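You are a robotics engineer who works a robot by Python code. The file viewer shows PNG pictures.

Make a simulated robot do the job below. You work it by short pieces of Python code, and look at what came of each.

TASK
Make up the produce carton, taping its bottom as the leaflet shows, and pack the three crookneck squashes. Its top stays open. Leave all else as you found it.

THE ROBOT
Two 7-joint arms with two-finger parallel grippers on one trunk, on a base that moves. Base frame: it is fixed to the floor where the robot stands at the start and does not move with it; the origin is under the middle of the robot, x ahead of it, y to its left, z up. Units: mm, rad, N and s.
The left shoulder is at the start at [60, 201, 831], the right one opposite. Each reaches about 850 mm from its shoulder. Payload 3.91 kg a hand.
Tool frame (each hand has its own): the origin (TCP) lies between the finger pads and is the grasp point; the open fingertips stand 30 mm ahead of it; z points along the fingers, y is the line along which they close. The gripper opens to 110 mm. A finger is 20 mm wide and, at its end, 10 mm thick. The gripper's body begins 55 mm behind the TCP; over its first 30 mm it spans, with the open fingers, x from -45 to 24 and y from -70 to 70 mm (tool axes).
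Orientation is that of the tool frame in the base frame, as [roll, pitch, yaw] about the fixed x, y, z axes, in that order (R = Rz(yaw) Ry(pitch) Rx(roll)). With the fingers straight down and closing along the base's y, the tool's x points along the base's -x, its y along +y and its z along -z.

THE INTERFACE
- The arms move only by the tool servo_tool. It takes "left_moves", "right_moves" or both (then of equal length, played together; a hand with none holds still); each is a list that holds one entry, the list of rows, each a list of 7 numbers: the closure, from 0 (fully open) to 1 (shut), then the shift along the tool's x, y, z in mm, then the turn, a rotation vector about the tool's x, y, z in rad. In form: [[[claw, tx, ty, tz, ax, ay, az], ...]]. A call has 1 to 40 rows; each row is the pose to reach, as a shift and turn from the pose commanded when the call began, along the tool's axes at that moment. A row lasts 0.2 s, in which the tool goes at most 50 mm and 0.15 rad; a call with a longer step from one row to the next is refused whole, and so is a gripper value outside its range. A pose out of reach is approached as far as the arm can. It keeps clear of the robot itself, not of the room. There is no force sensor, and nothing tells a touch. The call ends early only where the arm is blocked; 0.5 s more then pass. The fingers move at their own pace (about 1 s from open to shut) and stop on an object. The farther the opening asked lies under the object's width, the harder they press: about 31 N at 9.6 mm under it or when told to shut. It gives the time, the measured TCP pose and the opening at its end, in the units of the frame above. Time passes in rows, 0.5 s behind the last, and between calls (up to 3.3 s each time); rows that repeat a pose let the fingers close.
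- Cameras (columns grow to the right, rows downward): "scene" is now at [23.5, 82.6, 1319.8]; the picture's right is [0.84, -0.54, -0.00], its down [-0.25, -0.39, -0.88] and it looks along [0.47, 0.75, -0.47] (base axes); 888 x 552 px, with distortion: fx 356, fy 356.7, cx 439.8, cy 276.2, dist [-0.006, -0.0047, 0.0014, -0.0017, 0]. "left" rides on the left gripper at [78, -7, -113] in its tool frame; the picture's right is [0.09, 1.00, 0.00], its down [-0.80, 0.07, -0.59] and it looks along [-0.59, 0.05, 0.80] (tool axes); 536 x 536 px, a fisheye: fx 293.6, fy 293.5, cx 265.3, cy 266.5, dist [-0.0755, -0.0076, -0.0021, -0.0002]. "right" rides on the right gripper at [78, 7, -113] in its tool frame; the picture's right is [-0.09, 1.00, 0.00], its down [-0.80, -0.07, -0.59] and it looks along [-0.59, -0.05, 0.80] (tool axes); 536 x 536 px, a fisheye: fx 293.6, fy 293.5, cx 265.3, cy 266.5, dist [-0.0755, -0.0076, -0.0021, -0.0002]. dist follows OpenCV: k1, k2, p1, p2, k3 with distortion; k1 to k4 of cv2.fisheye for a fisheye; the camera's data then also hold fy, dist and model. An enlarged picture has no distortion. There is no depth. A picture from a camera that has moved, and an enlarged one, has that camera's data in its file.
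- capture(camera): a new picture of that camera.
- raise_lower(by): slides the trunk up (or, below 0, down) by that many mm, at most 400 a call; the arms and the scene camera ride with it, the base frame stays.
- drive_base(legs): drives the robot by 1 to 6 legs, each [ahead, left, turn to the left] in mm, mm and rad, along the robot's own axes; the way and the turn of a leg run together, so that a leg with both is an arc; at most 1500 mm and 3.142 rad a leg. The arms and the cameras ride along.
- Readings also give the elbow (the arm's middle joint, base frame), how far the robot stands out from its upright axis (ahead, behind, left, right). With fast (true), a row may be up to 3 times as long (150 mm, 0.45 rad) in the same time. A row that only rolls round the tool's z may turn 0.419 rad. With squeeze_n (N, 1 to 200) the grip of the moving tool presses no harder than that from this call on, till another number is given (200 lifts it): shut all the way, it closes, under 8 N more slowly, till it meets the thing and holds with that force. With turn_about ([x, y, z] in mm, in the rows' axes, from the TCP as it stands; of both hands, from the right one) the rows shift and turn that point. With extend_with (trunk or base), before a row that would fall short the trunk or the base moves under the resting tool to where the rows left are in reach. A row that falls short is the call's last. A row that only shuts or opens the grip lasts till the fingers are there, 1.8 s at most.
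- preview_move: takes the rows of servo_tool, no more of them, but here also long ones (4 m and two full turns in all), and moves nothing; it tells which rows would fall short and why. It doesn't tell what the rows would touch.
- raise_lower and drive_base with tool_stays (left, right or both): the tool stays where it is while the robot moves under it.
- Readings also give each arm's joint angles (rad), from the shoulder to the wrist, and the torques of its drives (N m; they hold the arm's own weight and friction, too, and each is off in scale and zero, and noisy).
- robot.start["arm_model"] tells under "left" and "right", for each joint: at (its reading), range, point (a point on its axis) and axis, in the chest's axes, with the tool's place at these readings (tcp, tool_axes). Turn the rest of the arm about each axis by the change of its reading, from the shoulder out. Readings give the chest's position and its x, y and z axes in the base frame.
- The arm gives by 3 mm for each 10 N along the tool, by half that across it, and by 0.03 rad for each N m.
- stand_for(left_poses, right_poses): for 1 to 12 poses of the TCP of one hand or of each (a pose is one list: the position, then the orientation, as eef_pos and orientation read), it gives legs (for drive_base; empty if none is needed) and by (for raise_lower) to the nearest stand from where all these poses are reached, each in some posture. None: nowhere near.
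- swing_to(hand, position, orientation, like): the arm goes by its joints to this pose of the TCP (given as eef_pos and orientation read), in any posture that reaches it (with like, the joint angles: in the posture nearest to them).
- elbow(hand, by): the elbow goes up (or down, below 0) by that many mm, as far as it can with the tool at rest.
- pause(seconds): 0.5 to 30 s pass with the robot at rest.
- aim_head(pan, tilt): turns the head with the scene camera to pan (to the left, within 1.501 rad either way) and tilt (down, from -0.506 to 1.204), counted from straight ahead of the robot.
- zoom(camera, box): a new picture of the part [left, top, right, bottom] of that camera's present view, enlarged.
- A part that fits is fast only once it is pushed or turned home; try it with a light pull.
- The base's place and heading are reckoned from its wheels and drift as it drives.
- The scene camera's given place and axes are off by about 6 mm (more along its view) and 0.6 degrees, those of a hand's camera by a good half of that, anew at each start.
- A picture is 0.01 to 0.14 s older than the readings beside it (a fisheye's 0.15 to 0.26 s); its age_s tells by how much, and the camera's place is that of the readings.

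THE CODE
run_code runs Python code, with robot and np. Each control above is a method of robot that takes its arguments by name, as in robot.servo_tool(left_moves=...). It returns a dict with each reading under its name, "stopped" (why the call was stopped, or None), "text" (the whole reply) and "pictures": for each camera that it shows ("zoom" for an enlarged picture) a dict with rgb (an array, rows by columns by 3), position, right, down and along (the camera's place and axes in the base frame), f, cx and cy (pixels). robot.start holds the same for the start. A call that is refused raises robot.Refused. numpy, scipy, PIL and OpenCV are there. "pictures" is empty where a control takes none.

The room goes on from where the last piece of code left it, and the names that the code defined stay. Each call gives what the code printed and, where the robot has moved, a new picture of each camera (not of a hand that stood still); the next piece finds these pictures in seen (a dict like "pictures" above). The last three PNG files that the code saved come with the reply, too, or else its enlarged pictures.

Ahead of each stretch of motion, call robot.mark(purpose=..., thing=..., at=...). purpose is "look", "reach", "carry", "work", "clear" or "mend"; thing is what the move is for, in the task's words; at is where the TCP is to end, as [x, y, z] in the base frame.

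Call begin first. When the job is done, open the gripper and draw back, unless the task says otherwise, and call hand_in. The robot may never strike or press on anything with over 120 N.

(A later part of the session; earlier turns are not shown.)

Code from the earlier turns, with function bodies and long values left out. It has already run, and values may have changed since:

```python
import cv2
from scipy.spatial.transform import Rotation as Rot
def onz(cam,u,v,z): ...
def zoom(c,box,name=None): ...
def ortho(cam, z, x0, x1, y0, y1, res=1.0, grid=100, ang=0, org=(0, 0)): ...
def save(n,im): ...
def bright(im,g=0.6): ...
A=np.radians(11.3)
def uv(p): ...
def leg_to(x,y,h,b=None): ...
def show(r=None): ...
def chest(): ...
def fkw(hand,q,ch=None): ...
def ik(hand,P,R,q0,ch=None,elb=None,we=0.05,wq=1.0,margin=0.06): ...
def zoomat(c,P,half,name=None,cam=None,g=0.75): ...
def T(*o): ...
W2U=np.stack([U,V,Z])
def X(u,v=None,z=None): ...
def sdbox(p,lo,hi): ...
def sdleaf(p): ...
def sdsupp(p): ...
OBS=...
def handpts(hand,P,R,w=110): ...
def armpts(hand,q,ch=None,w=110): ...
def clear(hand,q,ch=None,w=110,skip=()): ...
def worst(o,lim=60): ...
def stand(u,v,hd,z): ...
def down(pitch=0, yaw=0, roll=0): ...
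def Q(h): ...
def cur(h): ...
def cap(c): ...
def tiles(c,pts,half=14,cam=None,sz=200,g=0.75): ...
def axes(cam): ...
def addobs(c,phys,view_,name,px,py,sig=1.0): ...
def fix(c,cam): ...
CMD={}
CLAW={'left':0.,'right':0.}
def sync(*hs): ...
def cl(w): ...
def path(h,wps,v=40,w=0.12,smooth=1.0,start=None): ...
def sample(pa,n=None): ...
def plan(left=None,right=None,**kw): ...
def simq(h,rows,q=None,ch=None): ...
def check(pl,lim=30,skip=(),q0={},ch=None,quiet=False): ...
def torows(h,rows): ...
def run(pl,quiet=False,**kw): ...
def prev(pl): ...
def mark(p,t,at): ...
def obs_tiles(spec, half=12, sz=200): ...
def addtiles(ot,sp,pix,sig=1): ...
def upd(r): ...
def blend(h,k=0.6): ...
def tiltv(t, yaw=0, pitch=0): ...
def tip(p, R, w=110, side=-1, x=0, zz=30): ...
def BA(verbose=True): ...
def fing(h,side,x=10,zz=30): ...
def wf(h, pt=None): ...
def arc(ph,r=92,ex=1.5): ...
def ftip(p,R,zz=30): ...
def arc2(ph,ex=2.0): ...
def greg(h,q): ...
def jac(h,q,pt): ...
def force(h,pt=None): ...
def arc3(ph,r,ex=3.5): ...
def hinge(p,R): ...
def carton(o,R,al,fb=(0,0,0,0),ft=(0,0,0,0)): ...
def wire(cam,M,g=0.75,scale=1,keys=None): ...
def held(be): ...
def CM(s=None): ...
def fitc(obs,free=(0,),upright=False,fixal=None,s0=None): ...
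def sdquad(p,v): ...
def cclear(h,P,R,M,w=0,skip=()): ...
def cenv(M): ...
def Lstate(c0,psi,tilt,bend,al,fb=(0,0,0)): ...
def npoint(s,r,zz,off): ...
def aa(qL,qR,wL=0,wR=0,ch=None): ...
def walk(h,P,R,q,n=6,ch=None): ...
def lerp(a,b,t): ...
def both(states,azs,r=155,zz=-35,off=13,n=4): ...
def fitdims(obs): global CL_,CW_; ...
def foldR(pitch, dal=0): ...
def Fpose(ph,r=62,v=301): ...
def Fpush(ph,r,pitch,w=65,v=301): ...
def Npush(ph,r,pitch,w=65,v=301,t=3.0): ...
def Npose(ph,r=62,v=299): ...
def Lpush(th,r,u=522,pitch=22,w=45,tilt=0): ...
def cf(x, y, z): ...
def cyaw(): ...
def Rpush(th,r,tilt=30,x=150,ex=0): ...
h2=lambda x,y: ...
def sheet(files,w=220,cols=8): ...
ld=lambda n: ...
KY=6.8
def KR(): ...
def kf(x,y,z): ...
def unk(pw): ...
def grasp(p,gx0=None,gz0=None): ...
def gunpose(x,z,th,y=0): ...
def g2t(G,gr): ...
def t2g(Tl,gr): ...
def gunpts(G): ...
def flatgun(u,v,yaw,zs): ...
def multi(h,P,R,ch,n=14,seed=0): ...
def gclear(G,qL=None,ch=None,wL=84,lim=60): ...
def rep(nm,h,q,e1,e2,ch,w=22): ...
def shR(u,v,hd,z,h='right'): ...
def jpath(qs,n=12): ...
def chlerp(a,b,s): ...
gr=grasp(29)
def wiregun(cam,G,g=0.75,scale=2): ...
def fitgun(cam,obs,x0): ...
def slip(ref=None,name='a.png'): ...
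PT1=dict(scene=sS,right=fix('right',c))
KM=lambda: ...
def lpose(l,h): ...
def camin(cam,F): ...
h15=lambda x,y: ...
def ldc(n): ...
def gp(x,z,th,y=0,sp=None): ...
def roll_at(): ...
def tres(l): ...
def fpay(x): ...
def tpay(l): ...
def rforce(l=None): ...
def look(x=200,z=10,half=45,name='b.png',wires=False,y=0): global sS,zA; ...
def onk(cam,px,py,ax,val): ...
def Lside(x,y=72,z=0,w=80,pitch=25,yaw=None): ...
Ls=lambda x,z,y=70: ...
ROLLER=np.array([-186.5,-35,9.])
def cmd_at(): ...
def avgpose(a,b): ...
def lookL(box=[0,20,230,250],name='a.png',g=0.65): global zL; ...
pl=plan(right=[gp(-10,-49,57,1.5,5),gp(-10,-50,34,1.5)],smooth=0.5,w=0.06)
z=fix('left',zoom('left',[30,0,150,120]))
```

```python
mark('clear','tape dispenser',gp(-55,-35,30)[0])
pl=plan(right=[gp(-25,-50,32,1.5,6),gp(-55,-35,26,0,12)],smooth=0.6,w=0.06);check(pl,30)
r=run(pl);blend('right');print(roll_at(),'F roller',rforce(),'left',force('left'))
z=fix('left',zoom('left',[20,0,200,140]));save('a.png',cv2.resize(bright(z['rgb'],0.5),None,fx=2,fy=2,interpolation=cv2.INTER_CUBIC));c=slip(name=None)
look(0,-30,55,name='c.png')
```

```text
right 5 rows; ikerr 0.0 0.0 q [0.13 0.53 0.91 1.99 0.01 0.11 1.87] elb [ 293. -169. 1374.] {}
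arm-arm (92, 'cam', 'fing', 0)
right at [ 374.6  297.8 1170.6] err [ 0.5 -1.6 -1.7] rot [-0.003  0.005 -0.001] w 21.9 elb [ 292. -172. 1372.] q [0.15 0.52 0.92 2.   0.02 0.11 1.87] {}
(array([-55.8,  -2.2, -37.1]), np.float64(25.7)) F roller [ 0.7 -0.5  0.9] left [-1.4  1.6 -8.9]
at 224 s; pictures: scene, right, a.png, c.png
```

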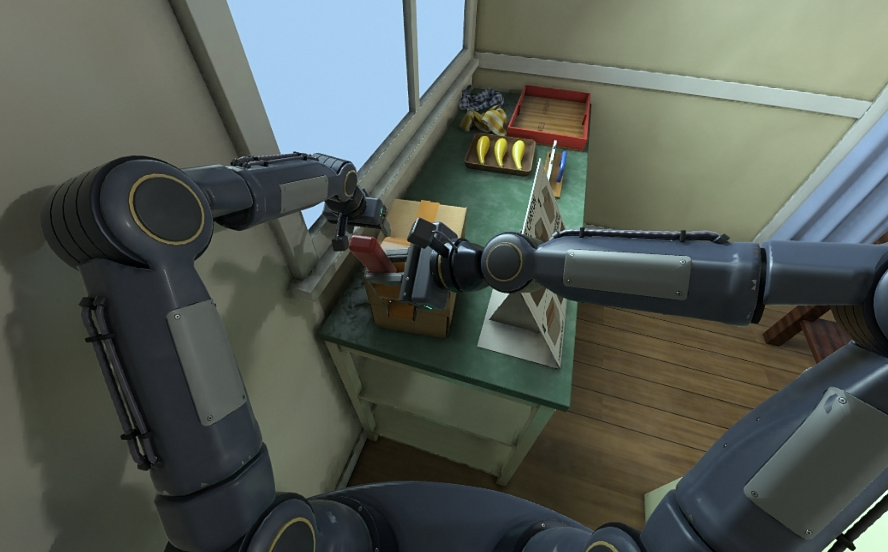

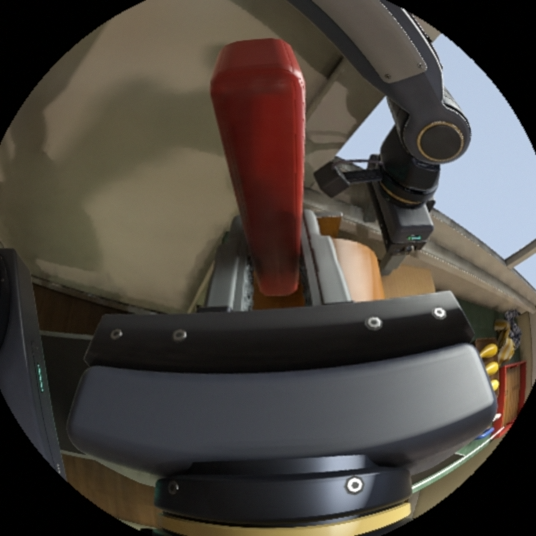

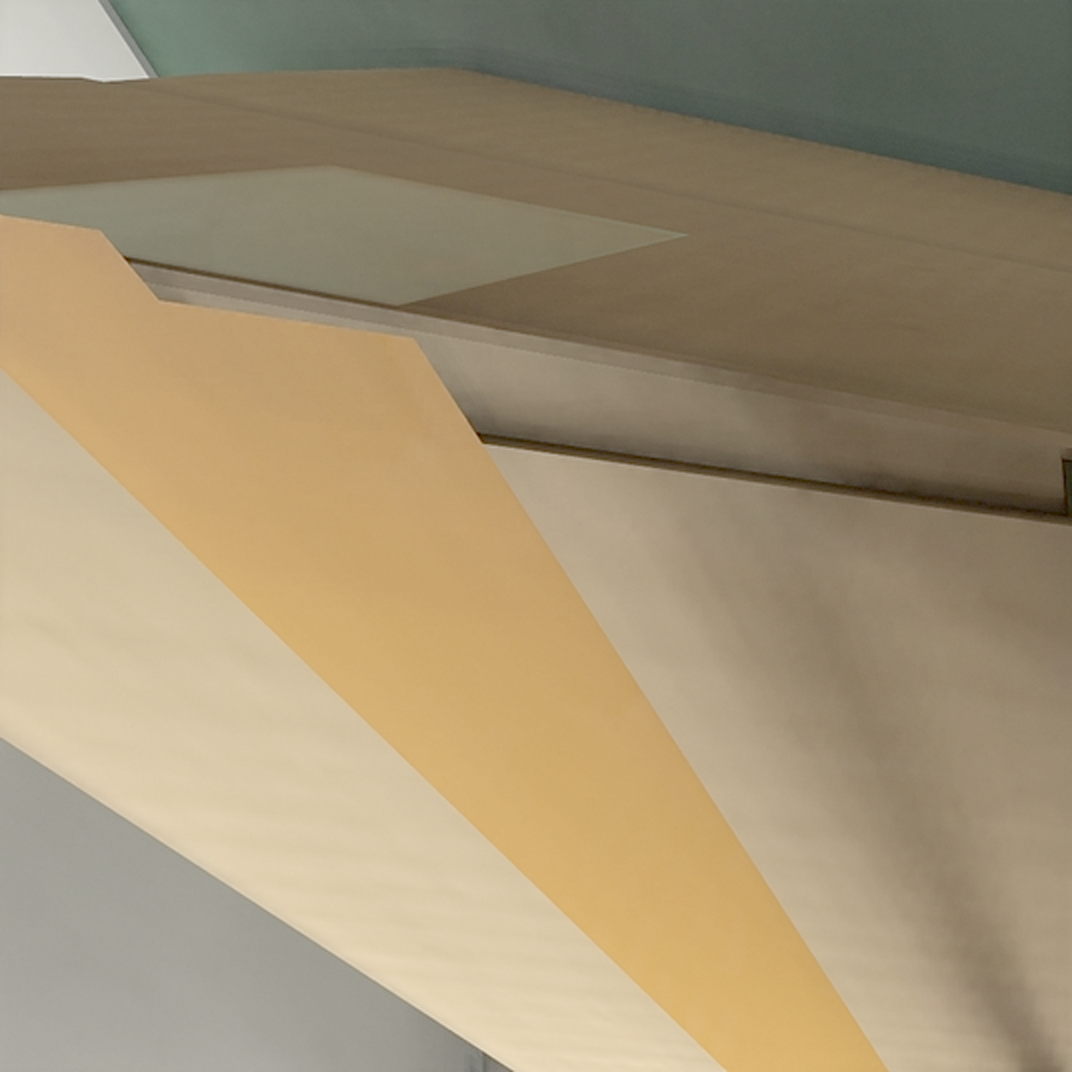

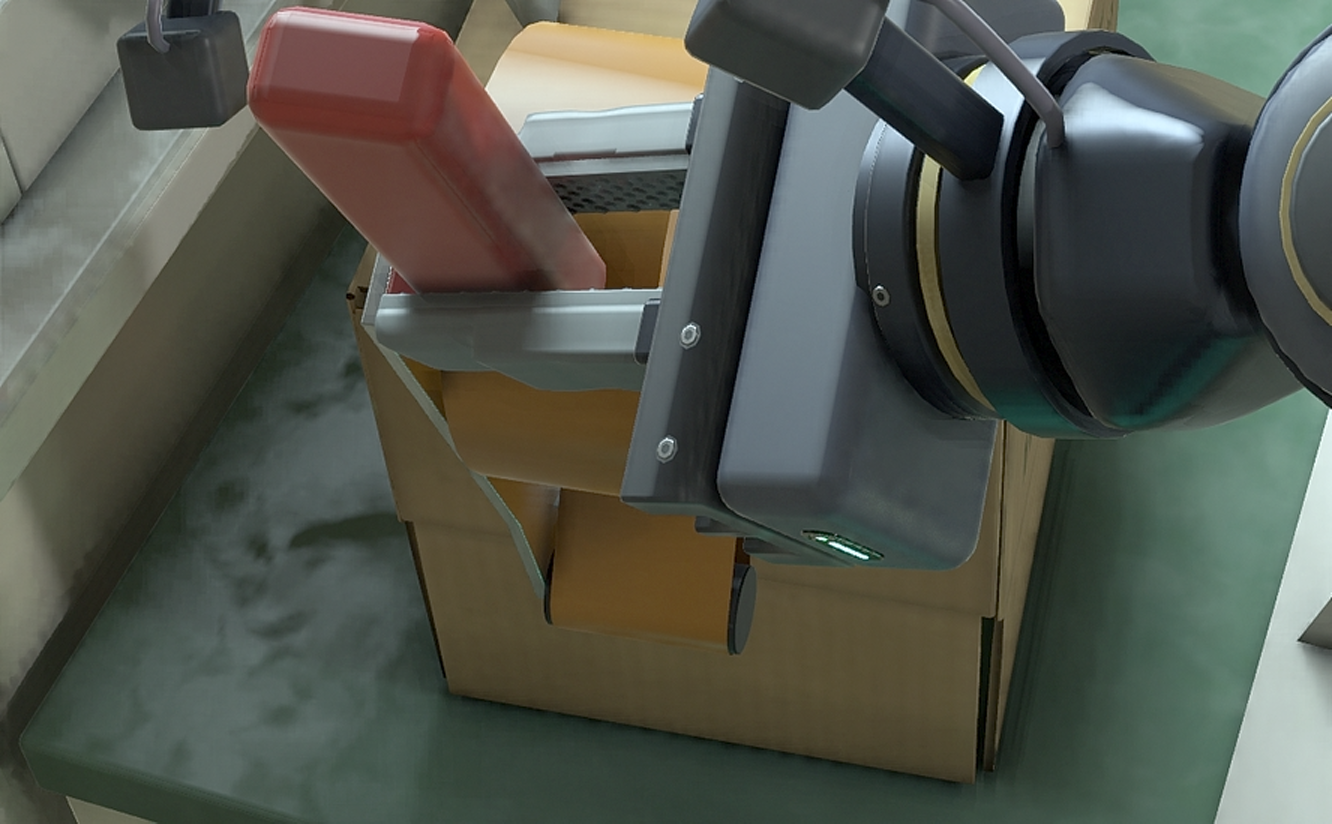

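```python
sS=fix('scene',cap('scene'))
zT=fix('scene',zoomat('scene',X(1330,280,840),32,None,sS))
up=lambda im,s=2:cv2.resize(im,None,fx=s,fy=s,interpolation=cv2.INTER_CUBIC)
save('a.png',up(bright(zT['rgb'],0.8),1.5));save('b.png',up(bright(PT1['trayR']['rgb'],0.7)));save('c.png',up(bright(PT1['trayS']['rgb'],0.8),1.5))
for k in('trayR','trayS'):print(uv(PT1[k]['position']))
print(uv(zT['position']))
print(robot.start['text'][:3000])
```

```text
[ 850.801  231.875 1354.232]
[ 151.812   65.001 1559.464]
[  56.533  118.779 1559.666]
time_s: 0.0
left_eef_pos: [387.3, 459.5, 1038.9]
left_orientation: [3.141, -0.001, 3.14]
left_gripper_width: 109.9
left_joint angles: [0.246, 0.195, -0.068, 0.89, -0.34, 1.925, -0.454]
left_joint torques: [-3.3, -9.82, 1.92, -5.11, -0.04, -0.01, -0.05]
left_elbow: [121.5, 330.9, 1138.8]
right_eef_pos: [309.2, 4.0, 1022.7]
right_orientation: [-3.141, 0.001, -3.141]
right_gripper_width: 109.6
right_joint angles: [-0.555, 0.332, 0.515, 1.335, -0.337, 1.819, 1.037]
right_joint torques: [-2.7, -6.87, 2.52, -6.32, -0.03, 0.03, -0.01]
right_elbow: [153.1, -256.0, 1150.6]
trunk travel left (down, up): [-275.0, 315.0]
robot x, y, heading: [1.1, -0.8, 0.0]
stands out: [438.0, 287.0, 529.0, 332.0]
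chest position: [1.3, 1.2, 830.9]
chest axes: [[1.0, 0.0, -0.0013], [0.0, 1.0, -0.0009], [0.0013, 0.0009, 1.0]]
head pan, tilt: [1.005, 0.483]
at 224 s; pictures: a.png, b.png, c.png
```

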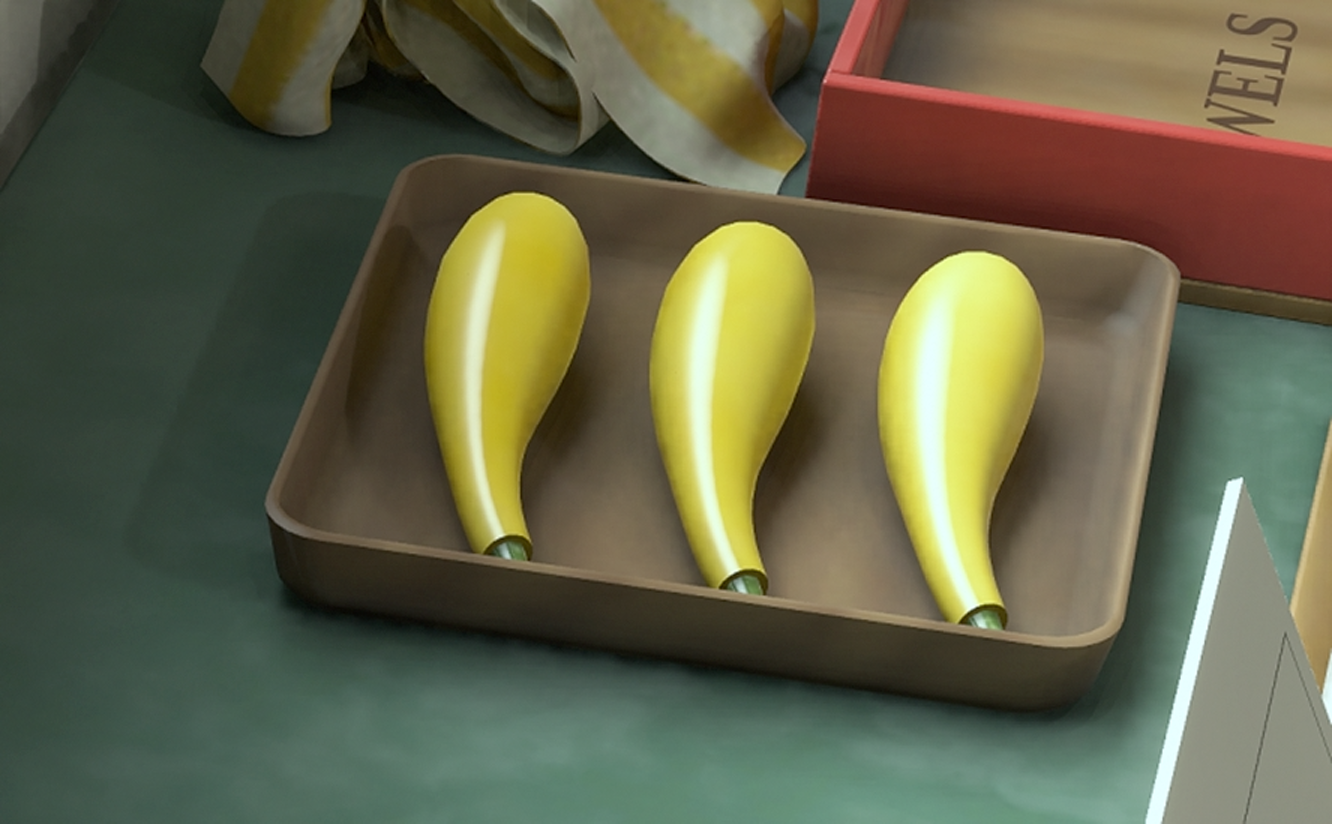

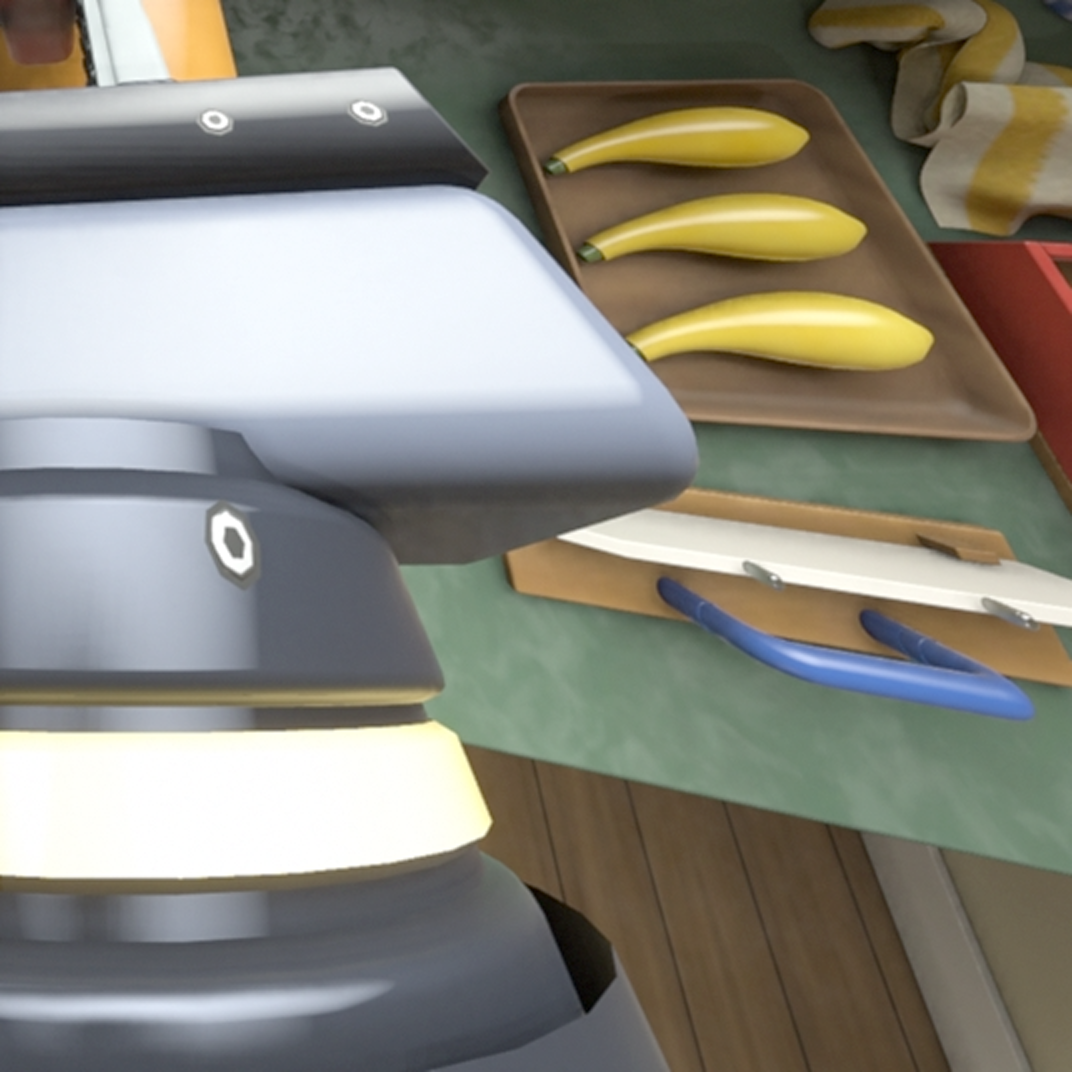

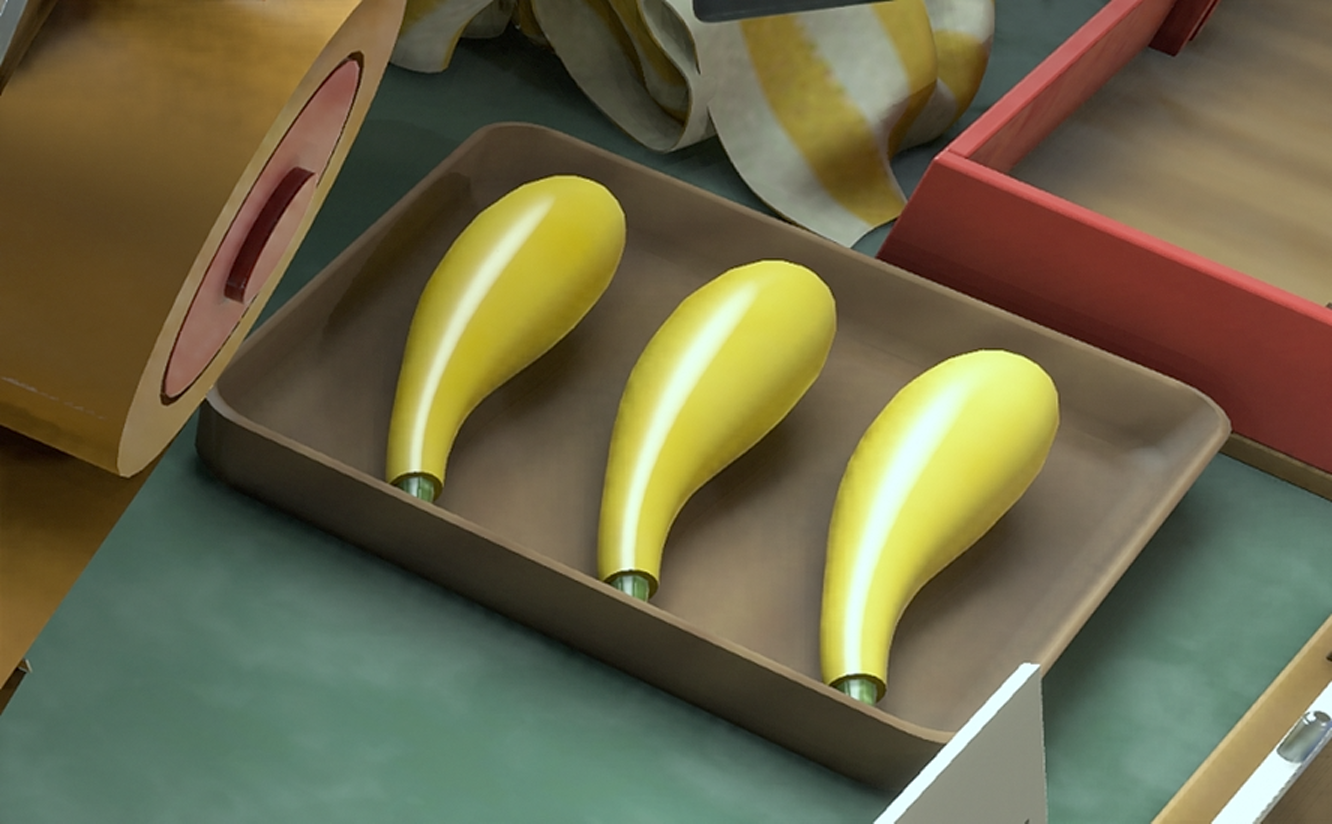

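```python
tR,tS=PT1['trayR'],PT1['trayS']
print('rim near-left corner',T((tR,*h2(509,90)),(tS,*h15(207,402)),(zT,*h15(272,522))))
print('rim far-left',T((tR,*h2(808,82)),(tS,*h15(500,123)),(zT,*h15(420,160))))
print('rim far-right',T((tR,*h2(1032,436)),(tS,*h15(1228,420)),(zT,*h15(1168,255))))
print('stem1',T((tR,*h2(564,163)),(tS,*h15(417,487)),(zT,*h15(509,549))))
print('stem2',T((tR,*h2(598,250)),(tS,*h15(631,586)),(zT,*h15(744,583))))
for zz in(822,845,850,855): print(zz,[uv(onz(zT,*h15(*p),zz)).round() for p in[(400,552),(1030,650),(330,608),(1020,712)]])
def ortho2(cam,z,u0,u1,v0,v1,res=0.4): return ortho(cam,z,u0,u1,v0,v1,res,50,A)
save('a.png',np.hstack([bright(ortho2(c_,850,1170,1520,100,480,0.55),0.7) for c_ in(tR,zT)]))
```

```text
rim near-left corner (array([1218.8,  380.5,  852.4]), [2.9, 1.2, 3.7])
rim far-left (array([1440.2,  392.6,  854.4]), [5.4, 2.2, 7.1])
rim far-right (array([1468.5,  154. ,  844.4]), [3.4, 1.6, 5.0])
stem1 (array([1258.7,  319.3,  832.2]), [4.0, 1.9, 5.7])
stem2 (array([1263.2,  249.5,  831. ]), [3.6, 1.9, 5.4])
822 [array([1265.,  347.,  822.]), array([1270.,  159.,  822.]), array([1229.,  360.,  822.]), array([1237.,  157.,  822.])]
845 [array([1227.,  340.,  845.]), array([1232.,  158.,  845.]), array([1192.,  352.,  845.]), array([1200.,  156.,  845.])]
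850 [array([1219.,  338.,  850.]), array([1224.,  158.,  850.]), array([1184.,  351.,  850.]), array([1192.,  156.,  850.])]
855 [array([1211.,  337.,  855.]), array([1216.,  157.,  855.]), array([1176.,  349.,  855.]), array([1184.,  156.,  855.])]
at 224 s; pictures: a.png
```

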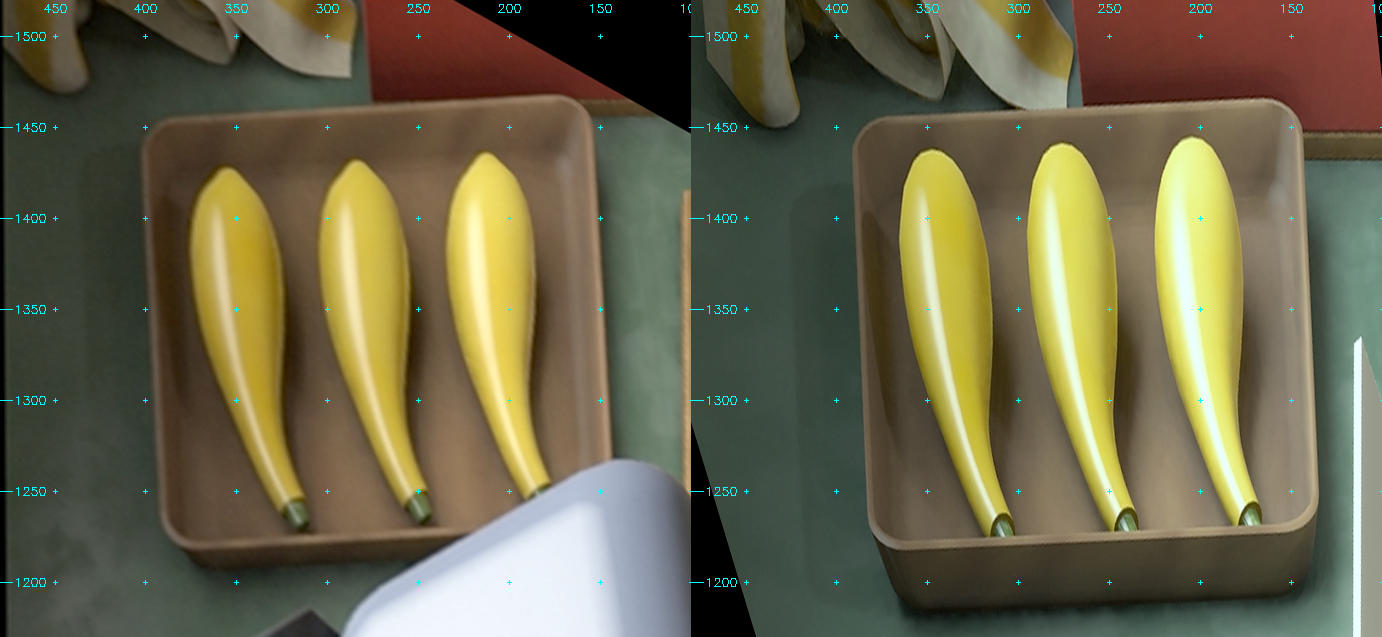

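```python
KB=dict(c=kf(128,0,-97),yaw=KY,h=np.array([131,93,97.]))
def sdk(p): 
    R=Rot.from_euler('z',np.radians(KB['yaw'])).as_matrix();return sdbox((p-KB['c'])@R,-KB['h'],KB['h'])
OBS['carton']=sdk
def rake(u,v,z,th,psi_,rho=0):
    a=np.radians(th);Rg=W2U.T@Rot.from_euler('z',np.radians(psi_)).as_matrix()@Rot.from_euler('x',np.radians(rho)).as_matrix()@np.array([[-np.sin(a),np.cos(a),0],[0,0,1],[np.cos(a),np.sin(a),0]])
    return X(u,v,z)-Rg@ROLLER,Rg
def rk(*a,sp=None):
    P,R=g2t(rake(*a),gr);return (P,R,None) if sp is None else (P,R,None,sp)
def simseq(h,seq,q,ch,w,qo=None,wo=76,gun=False,n=6):
    for nm,(P,R) in seq:
        q,e1,e2=walk(h,P,R,q,n,ch);rep(nm,h,q,e1,e2,ch,w)
        s='      wrist %s'%uv(fkw(h,q,ch)[2][5]).round()
        if qo is not None: s+=' aa %s'%str(aa(qo,q,wo,w,ch) if h=='right' else aa(q,qo,w,wo,ch))
        if gun: s+=' gun %s'%gclear(t2g((P,R),gr),qo,ch,wo)
        print(s)
    return q
def simbase(S2,qs,poses=None,S1=None,n=6):
    S1=chest() if S1 is None else S1;qs=dict(qs);poses={h:fkw(h,q,S1)[:2] for h,q in qs.items()};w={h:{} for h in qs};em={h:0 for h in qs}
    for s in np.linspace(0,1,n+1)[1:]:
        ch=chlerp(S1,S2,s)
        for h in qs:
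            qs[h],e1,_=ik(h,*poses[h],qs[h],ch,margin=0.02);em[h]=max(em[h],e1)
            for k,v in worst(clear(h,qs[h],ch,60),40).items():
                if k not in w[h] or v[0]<w[h][k][0]: w[h][k]=v
    for h in qs: print('base',h,round(em[h],1),qs[h].round(2),uv(fkw(h,qs[h],S2)[2][3]).round(),w[h])
    return qs
ql=Q('left')
q=simseq('right',[('up',gp(-40,50,30,-10)[:2]),('over',rk(640,290,1110,45,-10)[:2]),('fwd',rk(880,270,1090,55,-22)[:2])],Q('right'),None,22,ql,gun=True)
S3_=stand(120,150,55,1140);print('sh',uv(shR(120,150,55,1140)))
qs=simbase(S3_,dict(left=ql,right=q))
q=simseq('right',[('out',rk(1200,280,920,58,-24)[:2]),('hook',rk(1250,278,843,58,-24)[:2]),('d1',rk(1120,278,843,52,-26)[:2]),('d2',rk(1040,278,843,40,-33)[:2]),('d3',rk(965,278,843,28,-42)[:2])],qs['right'],S3_,22,qs['left'],gun=True)
```

```text
up err 0.0 0.0 q [0.15 0.37 0.98 1.87 0.05 0.3  1.9 ] elb [ 247. -184. 1397.] {}
      wrist [ 349.  106. 1339.] aa (71, 'fa', 'fing') gun {'carton': (50, 'roller'), 'left': (41, 'roll', 'wr'), 'axis': 364}
over err 0.0 0.0 q [-0.28  0.46  0.38  1.59 -0.24  0.15  2.07] elb [ 258. -120. 1407.] {}
      wrist [ 426.  135. 1343.] aa (60, 'wr', 'fing') gun {'left': (57, 'plate', 'wr'), 'axis': 495}
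fwd err 0.0 0.0 q [-0.25  0.98  0.27  0.85 -0.36  0.22  1.92] elb [ 369.  -27. 1309.] {}
      wrist [ 603.  177. 1288.] aa (123, 'body', 'body') gun {'axis': 706}
sh [ 319.332   82.332 1140.101]
base left 0.0 [-0.61  1.03  0.2   1.29 -0.58  0.67  0.25] [ 203.  452. 1362.] {'wall': (17, 'body'), 'carton': (0, 'fing')}
base right 0.0 [ 0.33 -0.04 -0.12  2.06 -0.56 -0.3   2.28] [ 405.    8. 1459.] {}
out err 2.9 0.027 q [ 0.85  1.03  0.28  0.79 -1.57 -0.32  2.98] elb [ 645.   88. 1230.] {'leaf': (20, 'wr')}
      wrist [ 905.  203. 1102.] aa (240, 'body', 'el') gun {'axis': 887}
hook err 19.1 0.106 q [ 0.82  1.32  0.25  0.43 -1.57 -0.35  2.98] elb [ 655.  118. 1136.] {'leaf': (-22, 'fa')}
      wrist [ 929.  209. 1017.] aa (199, 'body', 'el') gun {'table': (9, 'roller'), 'axis': 935}
d1 err 0.0 0.0 q [ 0.92  0.98  0.34  1.14 -1.01 -0.36  2.43] elb [ 641.   63. 1242.] {'leaf': (-3, 'fa')}
      wrist [ 847.  200. 1052.] aa (244, 'body', 'fa') gun {'table': (9, 'roller'), 'axis': 829}
d2 err 0.0 0.0 q [ 0.85  0.79  0.24  1.39 -0.62 -0.36  2.38] elb [ 616.   68. 1301.] {'leaf': (23, 'wr')}
      wrist [ 800.  208. 1092.] aa (213, 'body', 'wr') gun {'table': (9, 'roller'), 'axis': 799}
d3 err 0.0 0.0 q [ 0.77  0.65  0.15  1.58 -0.31 -0.37  2.41] elb [ 589.   74. 1344.] {'leaf': (32, 'wr')}
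      wrist [ 758.  209. 1120.] aa (180, 'body', 'wr') gun {'table': (9, 'roller'), 'axis': 774}
at 224 s; pictures: none, as the robot has not moved
```

```python
ql=Q('left')
q0=simseq('right',[('up',gp(-45,45,22,-10)[:2]),('over',rk(620,290,1075,10,-8)[:2])],Q('right'),None,22,ql,gun=True)
for u_,v_,hd in[(120,215,62),(120,190,70)]:
  S3_=stand(u_,v_,hd,1140);print('=== sh',uv(shR(u_,v_,hd,1140)),uv(shR(u_,v_,hd,1140,'left')))
  qs=simbase(S3_,dict(left=ql,right=q0))
  q=simseq('right',[('o1',rk(900,290,1040,25,-22)[:2]),('out',rk(1180,280,920,50,-30)[:2]),('hook',rk(1250,278,843,55,-28)[:2]),('d1',rk(1120,278,843,48,-30)[:2]),('d2',rk(1040,278,843,38,-35)[:2]),('d3',rk(965,278,843,28,-42)[:2])],qs['right'],S3_,22,qs['left'],gun=True)
```

```text
up err 0.0 0.0 q [0.14 0.44 0.94 1.75 0.07 0.44 1.95] elb [ 267. -177. 1389.] {}
      wrist [ 383.  110. 1348.] aa (68, 'fa', 'fing') gun {'carton': (50, 'roller'), 'left': (40, 'roll', 'wr'), 'axis': 394}
over err 0.0 0.0 q [-0.03  0.79  0.66  0.97 -0.05  0.83  2.13] elb [ 353. -109. 1334.] {}
      wrist [ 577.  105. 1372.] aa (121, 'wr', 'fing') gun {'carton': (47, 'roller'), 'axis': 613}
=== sh [ 326.093  172.129 1140.101] [ -29.554  361.233 1140.5  ]
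base left 0.0 [-0.81  1.1   0.23  1.25 -0.59  0.69  0.34] [ 204.  472. 1359.] {'wall': (5, 'el'), 'carton': (0, 'fing')}
base right 0.0 [ 1.04 -0.44 -0.11  2.01  0.94  1.24  1.18] [ 281.  113. 1470.] {}
o1 err 0.0 0.0 q [ 0.99  0.09 -0.04  1.59  1.14  0.78  0.94] elb [ 458.  121. 1447.] {}
      wrist [ 743.  149. 1322.] aa (196, 'wr', 'sh') gun {'axis': 689}
out err 0.0 0.0 q [1.01 0.85 0.08 0.91 1.54 0.43 0.21] elb [ 636.  161. 1276.] {}
      wrist [ 909.  218. 1137.] aa (164, 'wr', 'ua') gun {'axis': 888}
hook err 0.0 0.0 q [ 1.01  1.36 -0.11  0.15  1.33  0.57  0.56] elb [ 662.  193. 1112.] {'leaf': (2, 'el'), 'carton': (41, 'el')}
      wrist [ 965.  215. 1041.] aa (130, 'body', 'el') gun {'table': (9, 'roller'), 'axis': 939}
d1 err 0.0 0.0 q [ 1.11  0.84  0.18  1.2   1.99  0.48 -0.36] elb [ 635.  136. 1273.] {'leaf': (26, 'fa')}
      wrist [ 856.  212. 1067.] aa (175, 'wr', 'ua') gun {'table': (9, 'roller'), 'axis': 834}
d2 err 0.0 0.0 q [ 1.12  0.67  0.2   1.47  2.18  0.46 -0.36] elb [ 607.  127. 1323.] {'leaf': (27, 'wr')}
      wrist [ 805.  211. 1097.] aa (178, 'wr', 'ua') gun {'table': (9, 'roller'), 'axis': 795}
d3 err 0.0 0.0 q [ 1.11  0.54  0.19  1.68  2.38  0.45 -0.34] elb [ 578.  124. 1360.] {'leaf': (32, 'wr')}
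      wrist [ 758.  209. 1120.] aa (180, 'body', 'wr') gun {'table': (9, 'roller'), 'axis': 761}
=== sh [ 330.054  176.229 1140.101] [ -48.451  313.996 1140.5  ]
base left 0.0 [-0.85  1.2   0.29  1.1  -0.57  0.76  0.21] [ 192.  448. 1336.] {'wall': (17, 'body'), 'carton': (0, 'fing')}
base right 0.0 [ 1.05 -0.48 -0.23  2.02  0.92  1.24  1.19] [ 280.  112. 1468.] {}
o1 err 0.0 0.0 q [ 1.01  0.06 -0.22  1.61  1.21  0.83  0.9 ] elb [ 459.  141. 1451.] {}
      wrist [ 743.  149. 1322.] aa (179, 'fa', 'ua') gun {'axis': 693}
out err 0.0 0.0 q [ 1.07  0.81 -0.12  0.93  1.73  0.53  0.19] elb [ 636.  190. 1284.] {}
      wrist [ 909.  218. 1137.] aa (145, 'wr', 'ua') gun {'axis': 893}
hook err 0.0 0.0 q [ 1.13  1.28 -0.22  0.27  1.58  0.58  0.44] elb [ 667.  200. 1132.] {'leaf': (18, 'el')}
      wrist [ 965.  215. 1041.] aa (125, 'body', 'el') gun {'table': (9, 'roller'), 'axis': 943}
d1 err 0.0 0.0 q [ 1.12  0.81 -0.06  1.23  2.08  0.61 -0.26] elb [ 635.  178. 1285.] {'leaf': (28, 'wr')}
      wrist [ 856.  212. 1067.] aa (152, 'wr', 'ua') gun {'table': (9, 'roller'), 'axis': 839}
d2 err 0.0 0.0 q [ 1.11  0.63 -0.04  1.49  2.18  0.58 -0.22] elb [ 607.  169. 1334.] {'leaf': (27, 'wr')}
      wrist [ 805.  211. 1097.] aa (158, 'wr', 'ua') gun {'table': (9, 'roller'), 'axis': 799}
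d3 err 0.0 0.0 q [ 1.11  0.5  -0.02  1.7   2.32  0.54 -0.17] elb [ 578.  162. 1370.] {'leaf': (32, 'wr')}
      wrist [ 758.  209. 1120.] aa (163, 'wr', 'ua') gun {'table': (9, 'roller'), 'axis': 766}
at 224 s; pictures: none, as the robot has not moved
```

```python
S3_=stand(121,205,70,1140);print('=== sh',uv(shR(121,205,70,1140)))
qs=simbase(S3_,dict(left=ql,right=q0))
q1=simseq('right',[('o1',rk(900,290,1040,25,-22)[:2]),('out',rk(1150,282,930,55,-27)[:2])],qs['right'],S3_,22,qs['left'],gun=True)
for th,ps in[(62,-25),(68,-22),(74,-21)]:
    print('--',th,ps)
    q=simseq('right',[('hover',rk(1248,282,875,th,ps,-4)[:2]),('hook',rk(1250,282,843,th,ps,-4)[:2]),('d0',rk(1180,282,843,th-4,ps-1,-4)[:2]),('d1',rk(1120,282,843,th-12,ps-4,-4)[:2])],q1,S3_,22,qs['left'],gun=True)
```

```text
=== sh [ 331.054  191.229 1140.101]
base left 0.0 [-0.87  1.19  0.29  1.12 -0.58  0.74  0.25] [ 194.  455. 1340.] {'wall': (16, 'el'), 'carton': (0, 'fing')}
base right 0.0 [ 1.07 -0.48 -0.27  2.01  0.91  1.29  1.16] [ 281.  129. 1469.] {}
o1 err 0.0 0.0 q [ 1.02  0.06 -0.25  1.6   1.22  0.88  0.89] elb [ 459.  156. 1451.] {}
      wrist [ 743.  149. 1322.] aa (167, 'fa', 'ua') gun {'axis': 689}
out err 0.0 0.0 q [ 1.06  0.7  -0.17  1.2   1.97  0.65 -0.17] elb [ 619.  199. 1317.] {'leaf': (40, 'wr')}
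      wrist [ 866.  214. 1128.] aa (134, 'wr', 'ua') gun {'axis': 840}
-- 62 -25
hover err 0.0 0.0 q [ 1.1   1.13 -0.27  0.53  1.75  0.62  0.11] elb [ 666.  219. 1181.] {}
      wrist [ 952.  225. 1057.] aa (115, 'body', 'el') gun {'table': (40, 'roller'), 'axis': 921}
hook err 0.0 0.0 q [ 1.12  1.22 -0.26  0.44  1.76  0.62  0.1 ] elb [ 668.  217. 1150.] {'leaf': (42, 'el')}
      wrist [ 954.  225. 1025.] aa (112, 'body', 'el') gun {'table': (8, 'roller'), 'axis': 923}
d0 err 0.0 0.0 q [ 1.08  0.96 -0.17  0.98  2.    0.64 -0.27] elb [ 654.  211. 1239.] {}
      wrist [ 895.  225. 1042.] aa (130, 'wr', 'ua') gun {'table': (8, 'roller'), 'axis': 867}
d1 err 0.0 0.0 q [ 1.06  0.8  -0.15  1.22  2.05  0.6  -0.23] elb [ 634.  207. 1289.] {'leaf': (43, 'wr')}
      wrist [ 858.  229. 1072.] aa (129, 'wr', 'ua') gun {'table': (8, 'roller'), 'axis': 838}
-- 68 -22
hover err 0.0 0.0 q [ 1.12  1.13 -0.22  0.63  1.88  0.69 -0.19] elb [ 666.  211. 1181.] {'leaf': (37, 'fa')}
      wrist [ 939.  214. 1031.] aa (122, 'body', 'ua') gun {'table': (40, 'roller'), 'axis': 900}
hook err 0.0 0.0 q [ 1.14  1.22 -0.22  0.54  1.89  0.69 -0.2 ] elb [ 668.  210. 1150.] {'leaf': (36, 'fa')}
      wrist [941. 214. 999.] aa (119, 'body', 'el') gun {'table': (8, 'roller'), 'axis': 902}
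d0 err 0.0 0.0 q [ 1.11  0.97 -0.15  1.04  2.08  0.73 -0.49] elb [ 656.  205. 1233.] {'leaf': (37, 'fa')}
      wrist [ 881.  216. 1017.] aa (134, 'wr', 'ua') gun {'table': (8, 'roller'), 'axis': 845}
d1 err 0.0 0.0 q [ 1.08  0.81 -0.13  1.3   2.14  0.69 -0.47] elb [ 636.  202. 1285.] {'leaf': (43, 'wr')}
      wrist [ 841.  223. 1050.] aa (132, 'wr', 'ua') gun {'table': (8, 'roller'), 'axis': 814}
-- 74 -21
hover err 0.0 0.0 q [ 1.13  1.15 -0.2   0.69  2.01  0.75 -0.45] elb [ 667.  208. 1175.] {'leaf': (34, 'fa')}
      wrist [ 927.  211. 1003.] aa (123, 'body', 'ua') gun {'table': (40, 'roller'), 'axis': 885}
hook err 0.0 0.0 q [ 1.15  1.24 -0.2   0.59  2.02  0.74 -0.45] elb [ 669.  208. 1142.] {'leaf': (30, 'el'), 'carton': (33, 'fa')}
      wrist [929. 211. 971.] aa (120, 'body', 'ua') gun {'table': (8, 'roller'), 'axis': 887}
d0 err 0.0 0.0 q [ 1.12  1.01 -0.15  1.08  2.19  0.81 -0.71] elb [ 659.  204. 1222.] {'leaf': (36, 'fa'), 'carton': (38, 'fa')}
      wrist [867. 215. 990.] aa (133, 'body', 'ua') gun {'table': (8, 'roller'), 'axis': 829}
d1 err 0.0 0.0 q [ 1.09  0.84 -0.13  1.35  2.26  0.77 -0.71] elb [ 640.  203. 1276.] {'carton': (24, 'wr')}
      wrist [ 824.  225. 1025.] aa (132, 'wr', 'ua') gun {'table': (8, 'roller'), 'axis': 796}
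at 224 s; pictures: none, as the robot has not moved
```

```python
mark('reach','tray of squashes',rk(1250,282,843,66,-24,-4)[0])
pl=plan(right=[gp(-50,40,22,-8,30),rk(520,305,1075,15,-2),rk(620,290,1075,10,-8)],v=35,smooth=1.0)
n=len(pl['right']);PL=CMD['left']
pl['left']=[(PL[0]+X(0,-6,26)*min(1,(i+1)/4),PL[1],CLAW['left']) for i in range(n)]
check(pl,30);print([min(v[0] for k,v in gclear(t2g(r_[:2],gr),Q('left'),None,76,lim=200).items() if k in('left','carton')) for r_ in pl['right']])
prev(pl)
```

```text
right 12 rows; ikerr 0.0 0.0 q [-0.03  0.79  0.65  0.97 -0.04  0.83  2.12] elb [ 353. -109. 1335.] {}
left 12 rows; ikerr 0.0 0.0 q [-0.03  0.64  0.03  1.37 -0.48  0.73  0.18] elb [ 199.  435. 1366.] {'wall': (16, 'body', 0), 'carton': (0, 'fing', 0)}
arm-arm (52, 'wr', 'fing', 6)
[40, 39, 39, 40, 38, 39, 39, 41, 47, 47, 47, 47]
every row is in reach
at 224 s; pictures: scene
```

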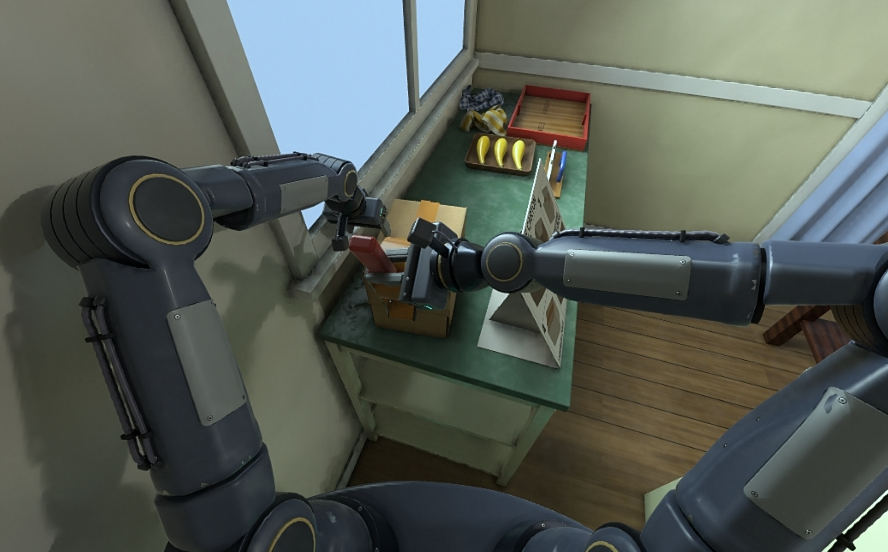

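```python
r=run(pl);blend('right');blend('left')
look(80,-30,75,name='c.png');lookL([0,0,330,330],g=0.6)
```

```text
right at [ 618.   280.7 1275.8] err [-1.1  0.8  1.9] rot [-0.001 -0.005 -0.004] w 21.8 elb [ 349. -113. 1336.] q [-0.02  0.77  0.68  1.   -0.06  0.82  2.14] {}
left at [ 575.6  441.8 1063.9] err [-3.  -2.6 -0.4] rot [ 0.     0.003 -0.002] w 75.9 elb [ 196.  435. 1367.] q [-0.04  0.62  0.02  1.39 -0.48  0.73  0.19] {'wall': (24, 'body'), 'carton': (20, 'fing')}
at 227 s; pictures: scene, right, left, c.png, a.png
```

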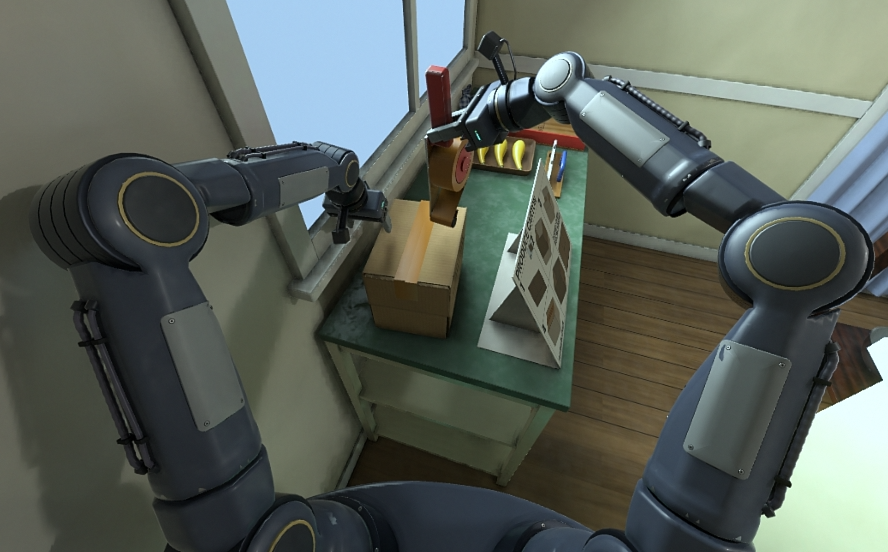

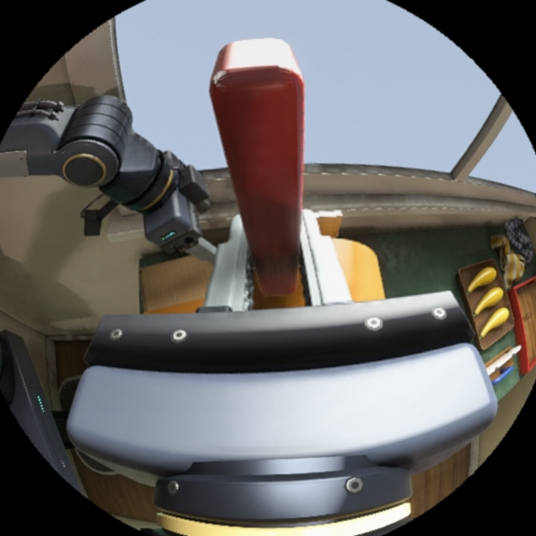

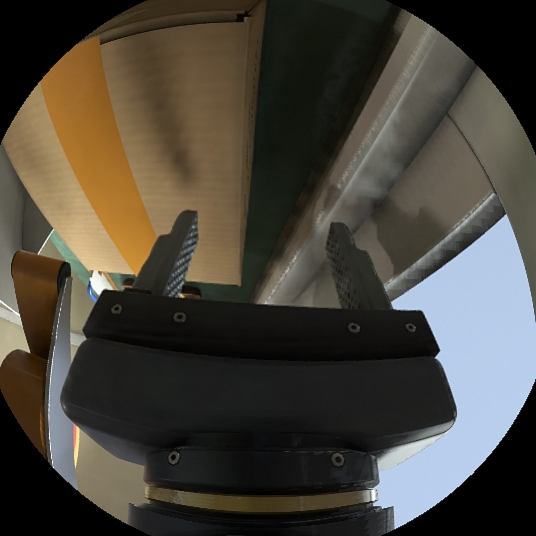

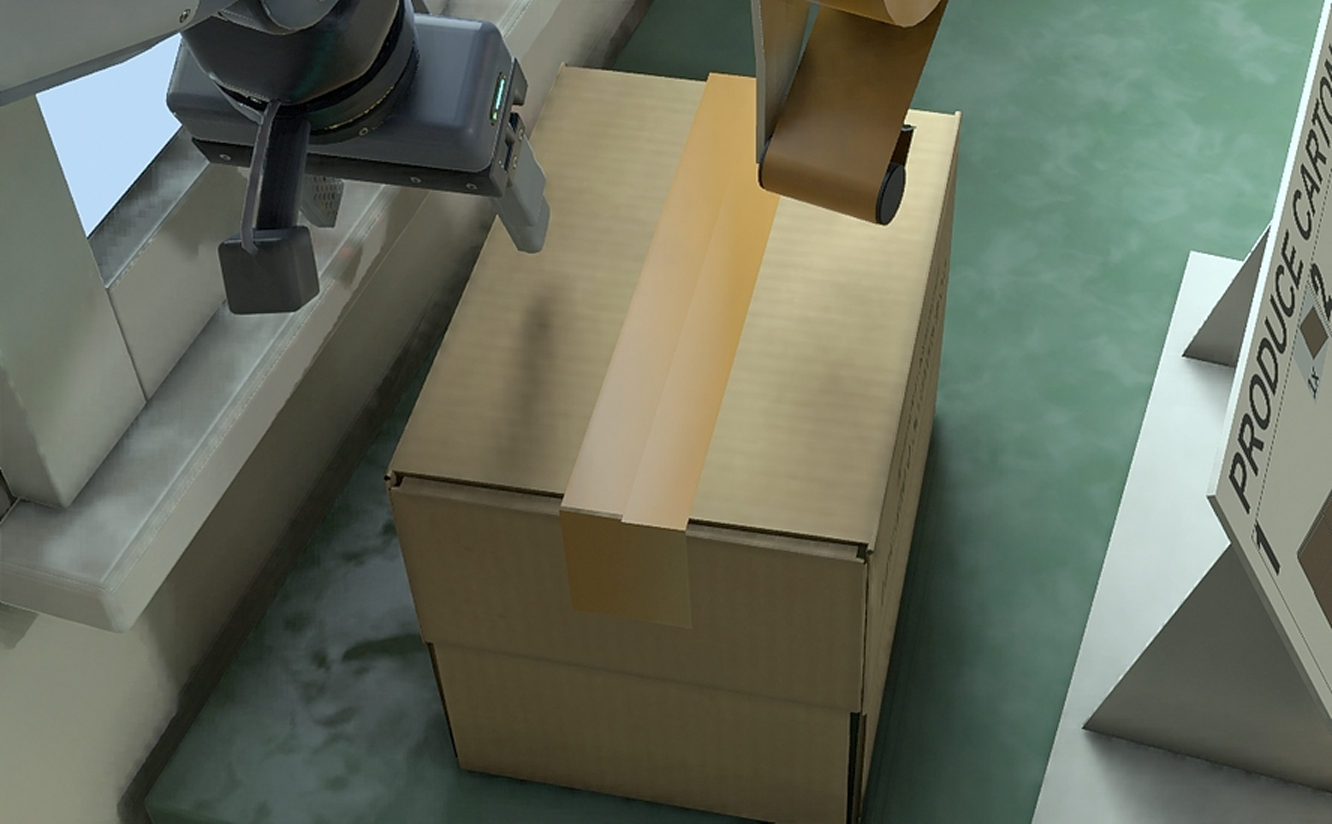

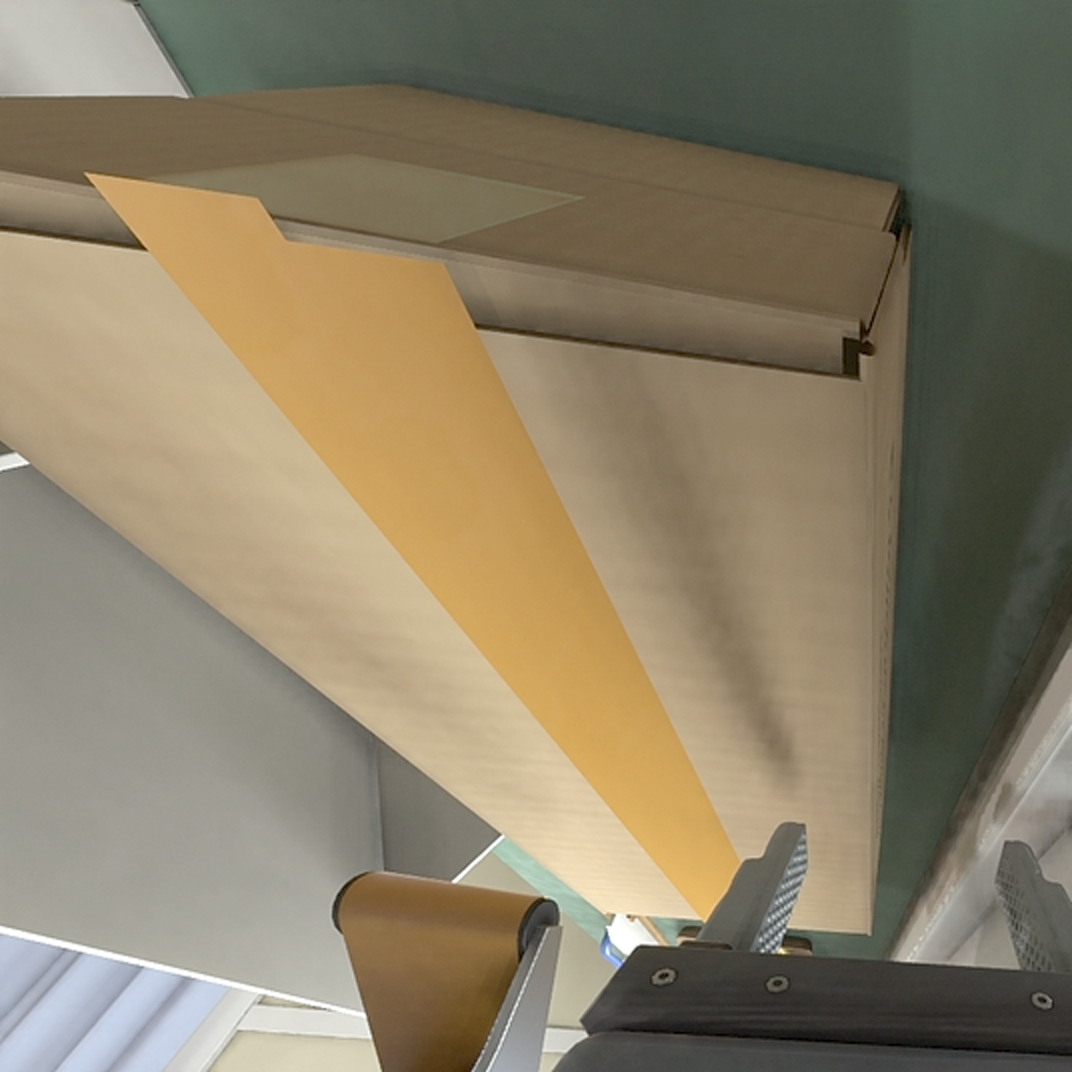

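```python
qs=simbase(stand(121,200,70,1107),dict(left=Q('left'),right=Q('right')))
b=X(121,200,0);leg=leg_to(b[0],b[1],A+np.radians(70));print(leg)
PL=cur('left');PR=cur('right')
r=upd(robot.drive_base(legs=[leg],tool_stays='both'));print(r['stopped'])
if not r['stopped']:
    r=upd(robot.raise_lower(by=32,tool_stays='both'));print(r['stopped'])
    r=upd(robot.aim_head(pan=-1.05,tilt=0.72))
show();sync();print(uv(cur('left')[0]-PL[0]).round(1),uv(cur('right')[0]-PR[0]).round(1))
for h in('left','right'):print(h,worst(clear(h,Q(h),None,70),60))
```

```text
base left 0.0 [-0.89  1.13  0.31  1.06 -0.55  0.88  0.22] [ 183.  444. 1324.] {'wall': (24, 'body'), 'carton': (20, 'fing')}
base right 0.0 [ 1.   -0.53 -0.27  1.93  0.86  1.3   1.3 ] [ 268.  111. 1431.] {}
[159.5832784048329, 2.382325630364005, 1.0159526818713898]
None
None
t 238.9 stopped None base [ 78.3   220.      1.424] uv [119.89  200.393] chest 1139.9 out [436.0, 287.0, 297.0, 516.0]
  left [ 577.3  447.2 1063.7] z [ 0.434  0.053 -0.899] y [-0.133  0.991 -0.006] w 75.9 elb [ 191.  449. 1342.] q [-0.9   1.18  0.3   1.07 -0.56  0.82  0.23]
  right [ 618.7  285.9 1274.5] z [ 0.194  0.856 -0.479] y [ 0.977 -0.123  0.176] w 21.8 elb [ 289.  171. 1472.] q [ 1.34 -0.45 -0.12  2.    1.    1.41  1.08]
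[ 1.7  5.5 -0.2] [ 0.7  5.2 -1.3]
left {'wall': (19, 'body'), 'sill': (59, 'fing'), 'carton': (19, 'fing')}
right {}
at 239 s; pictures: scene, right, left
```

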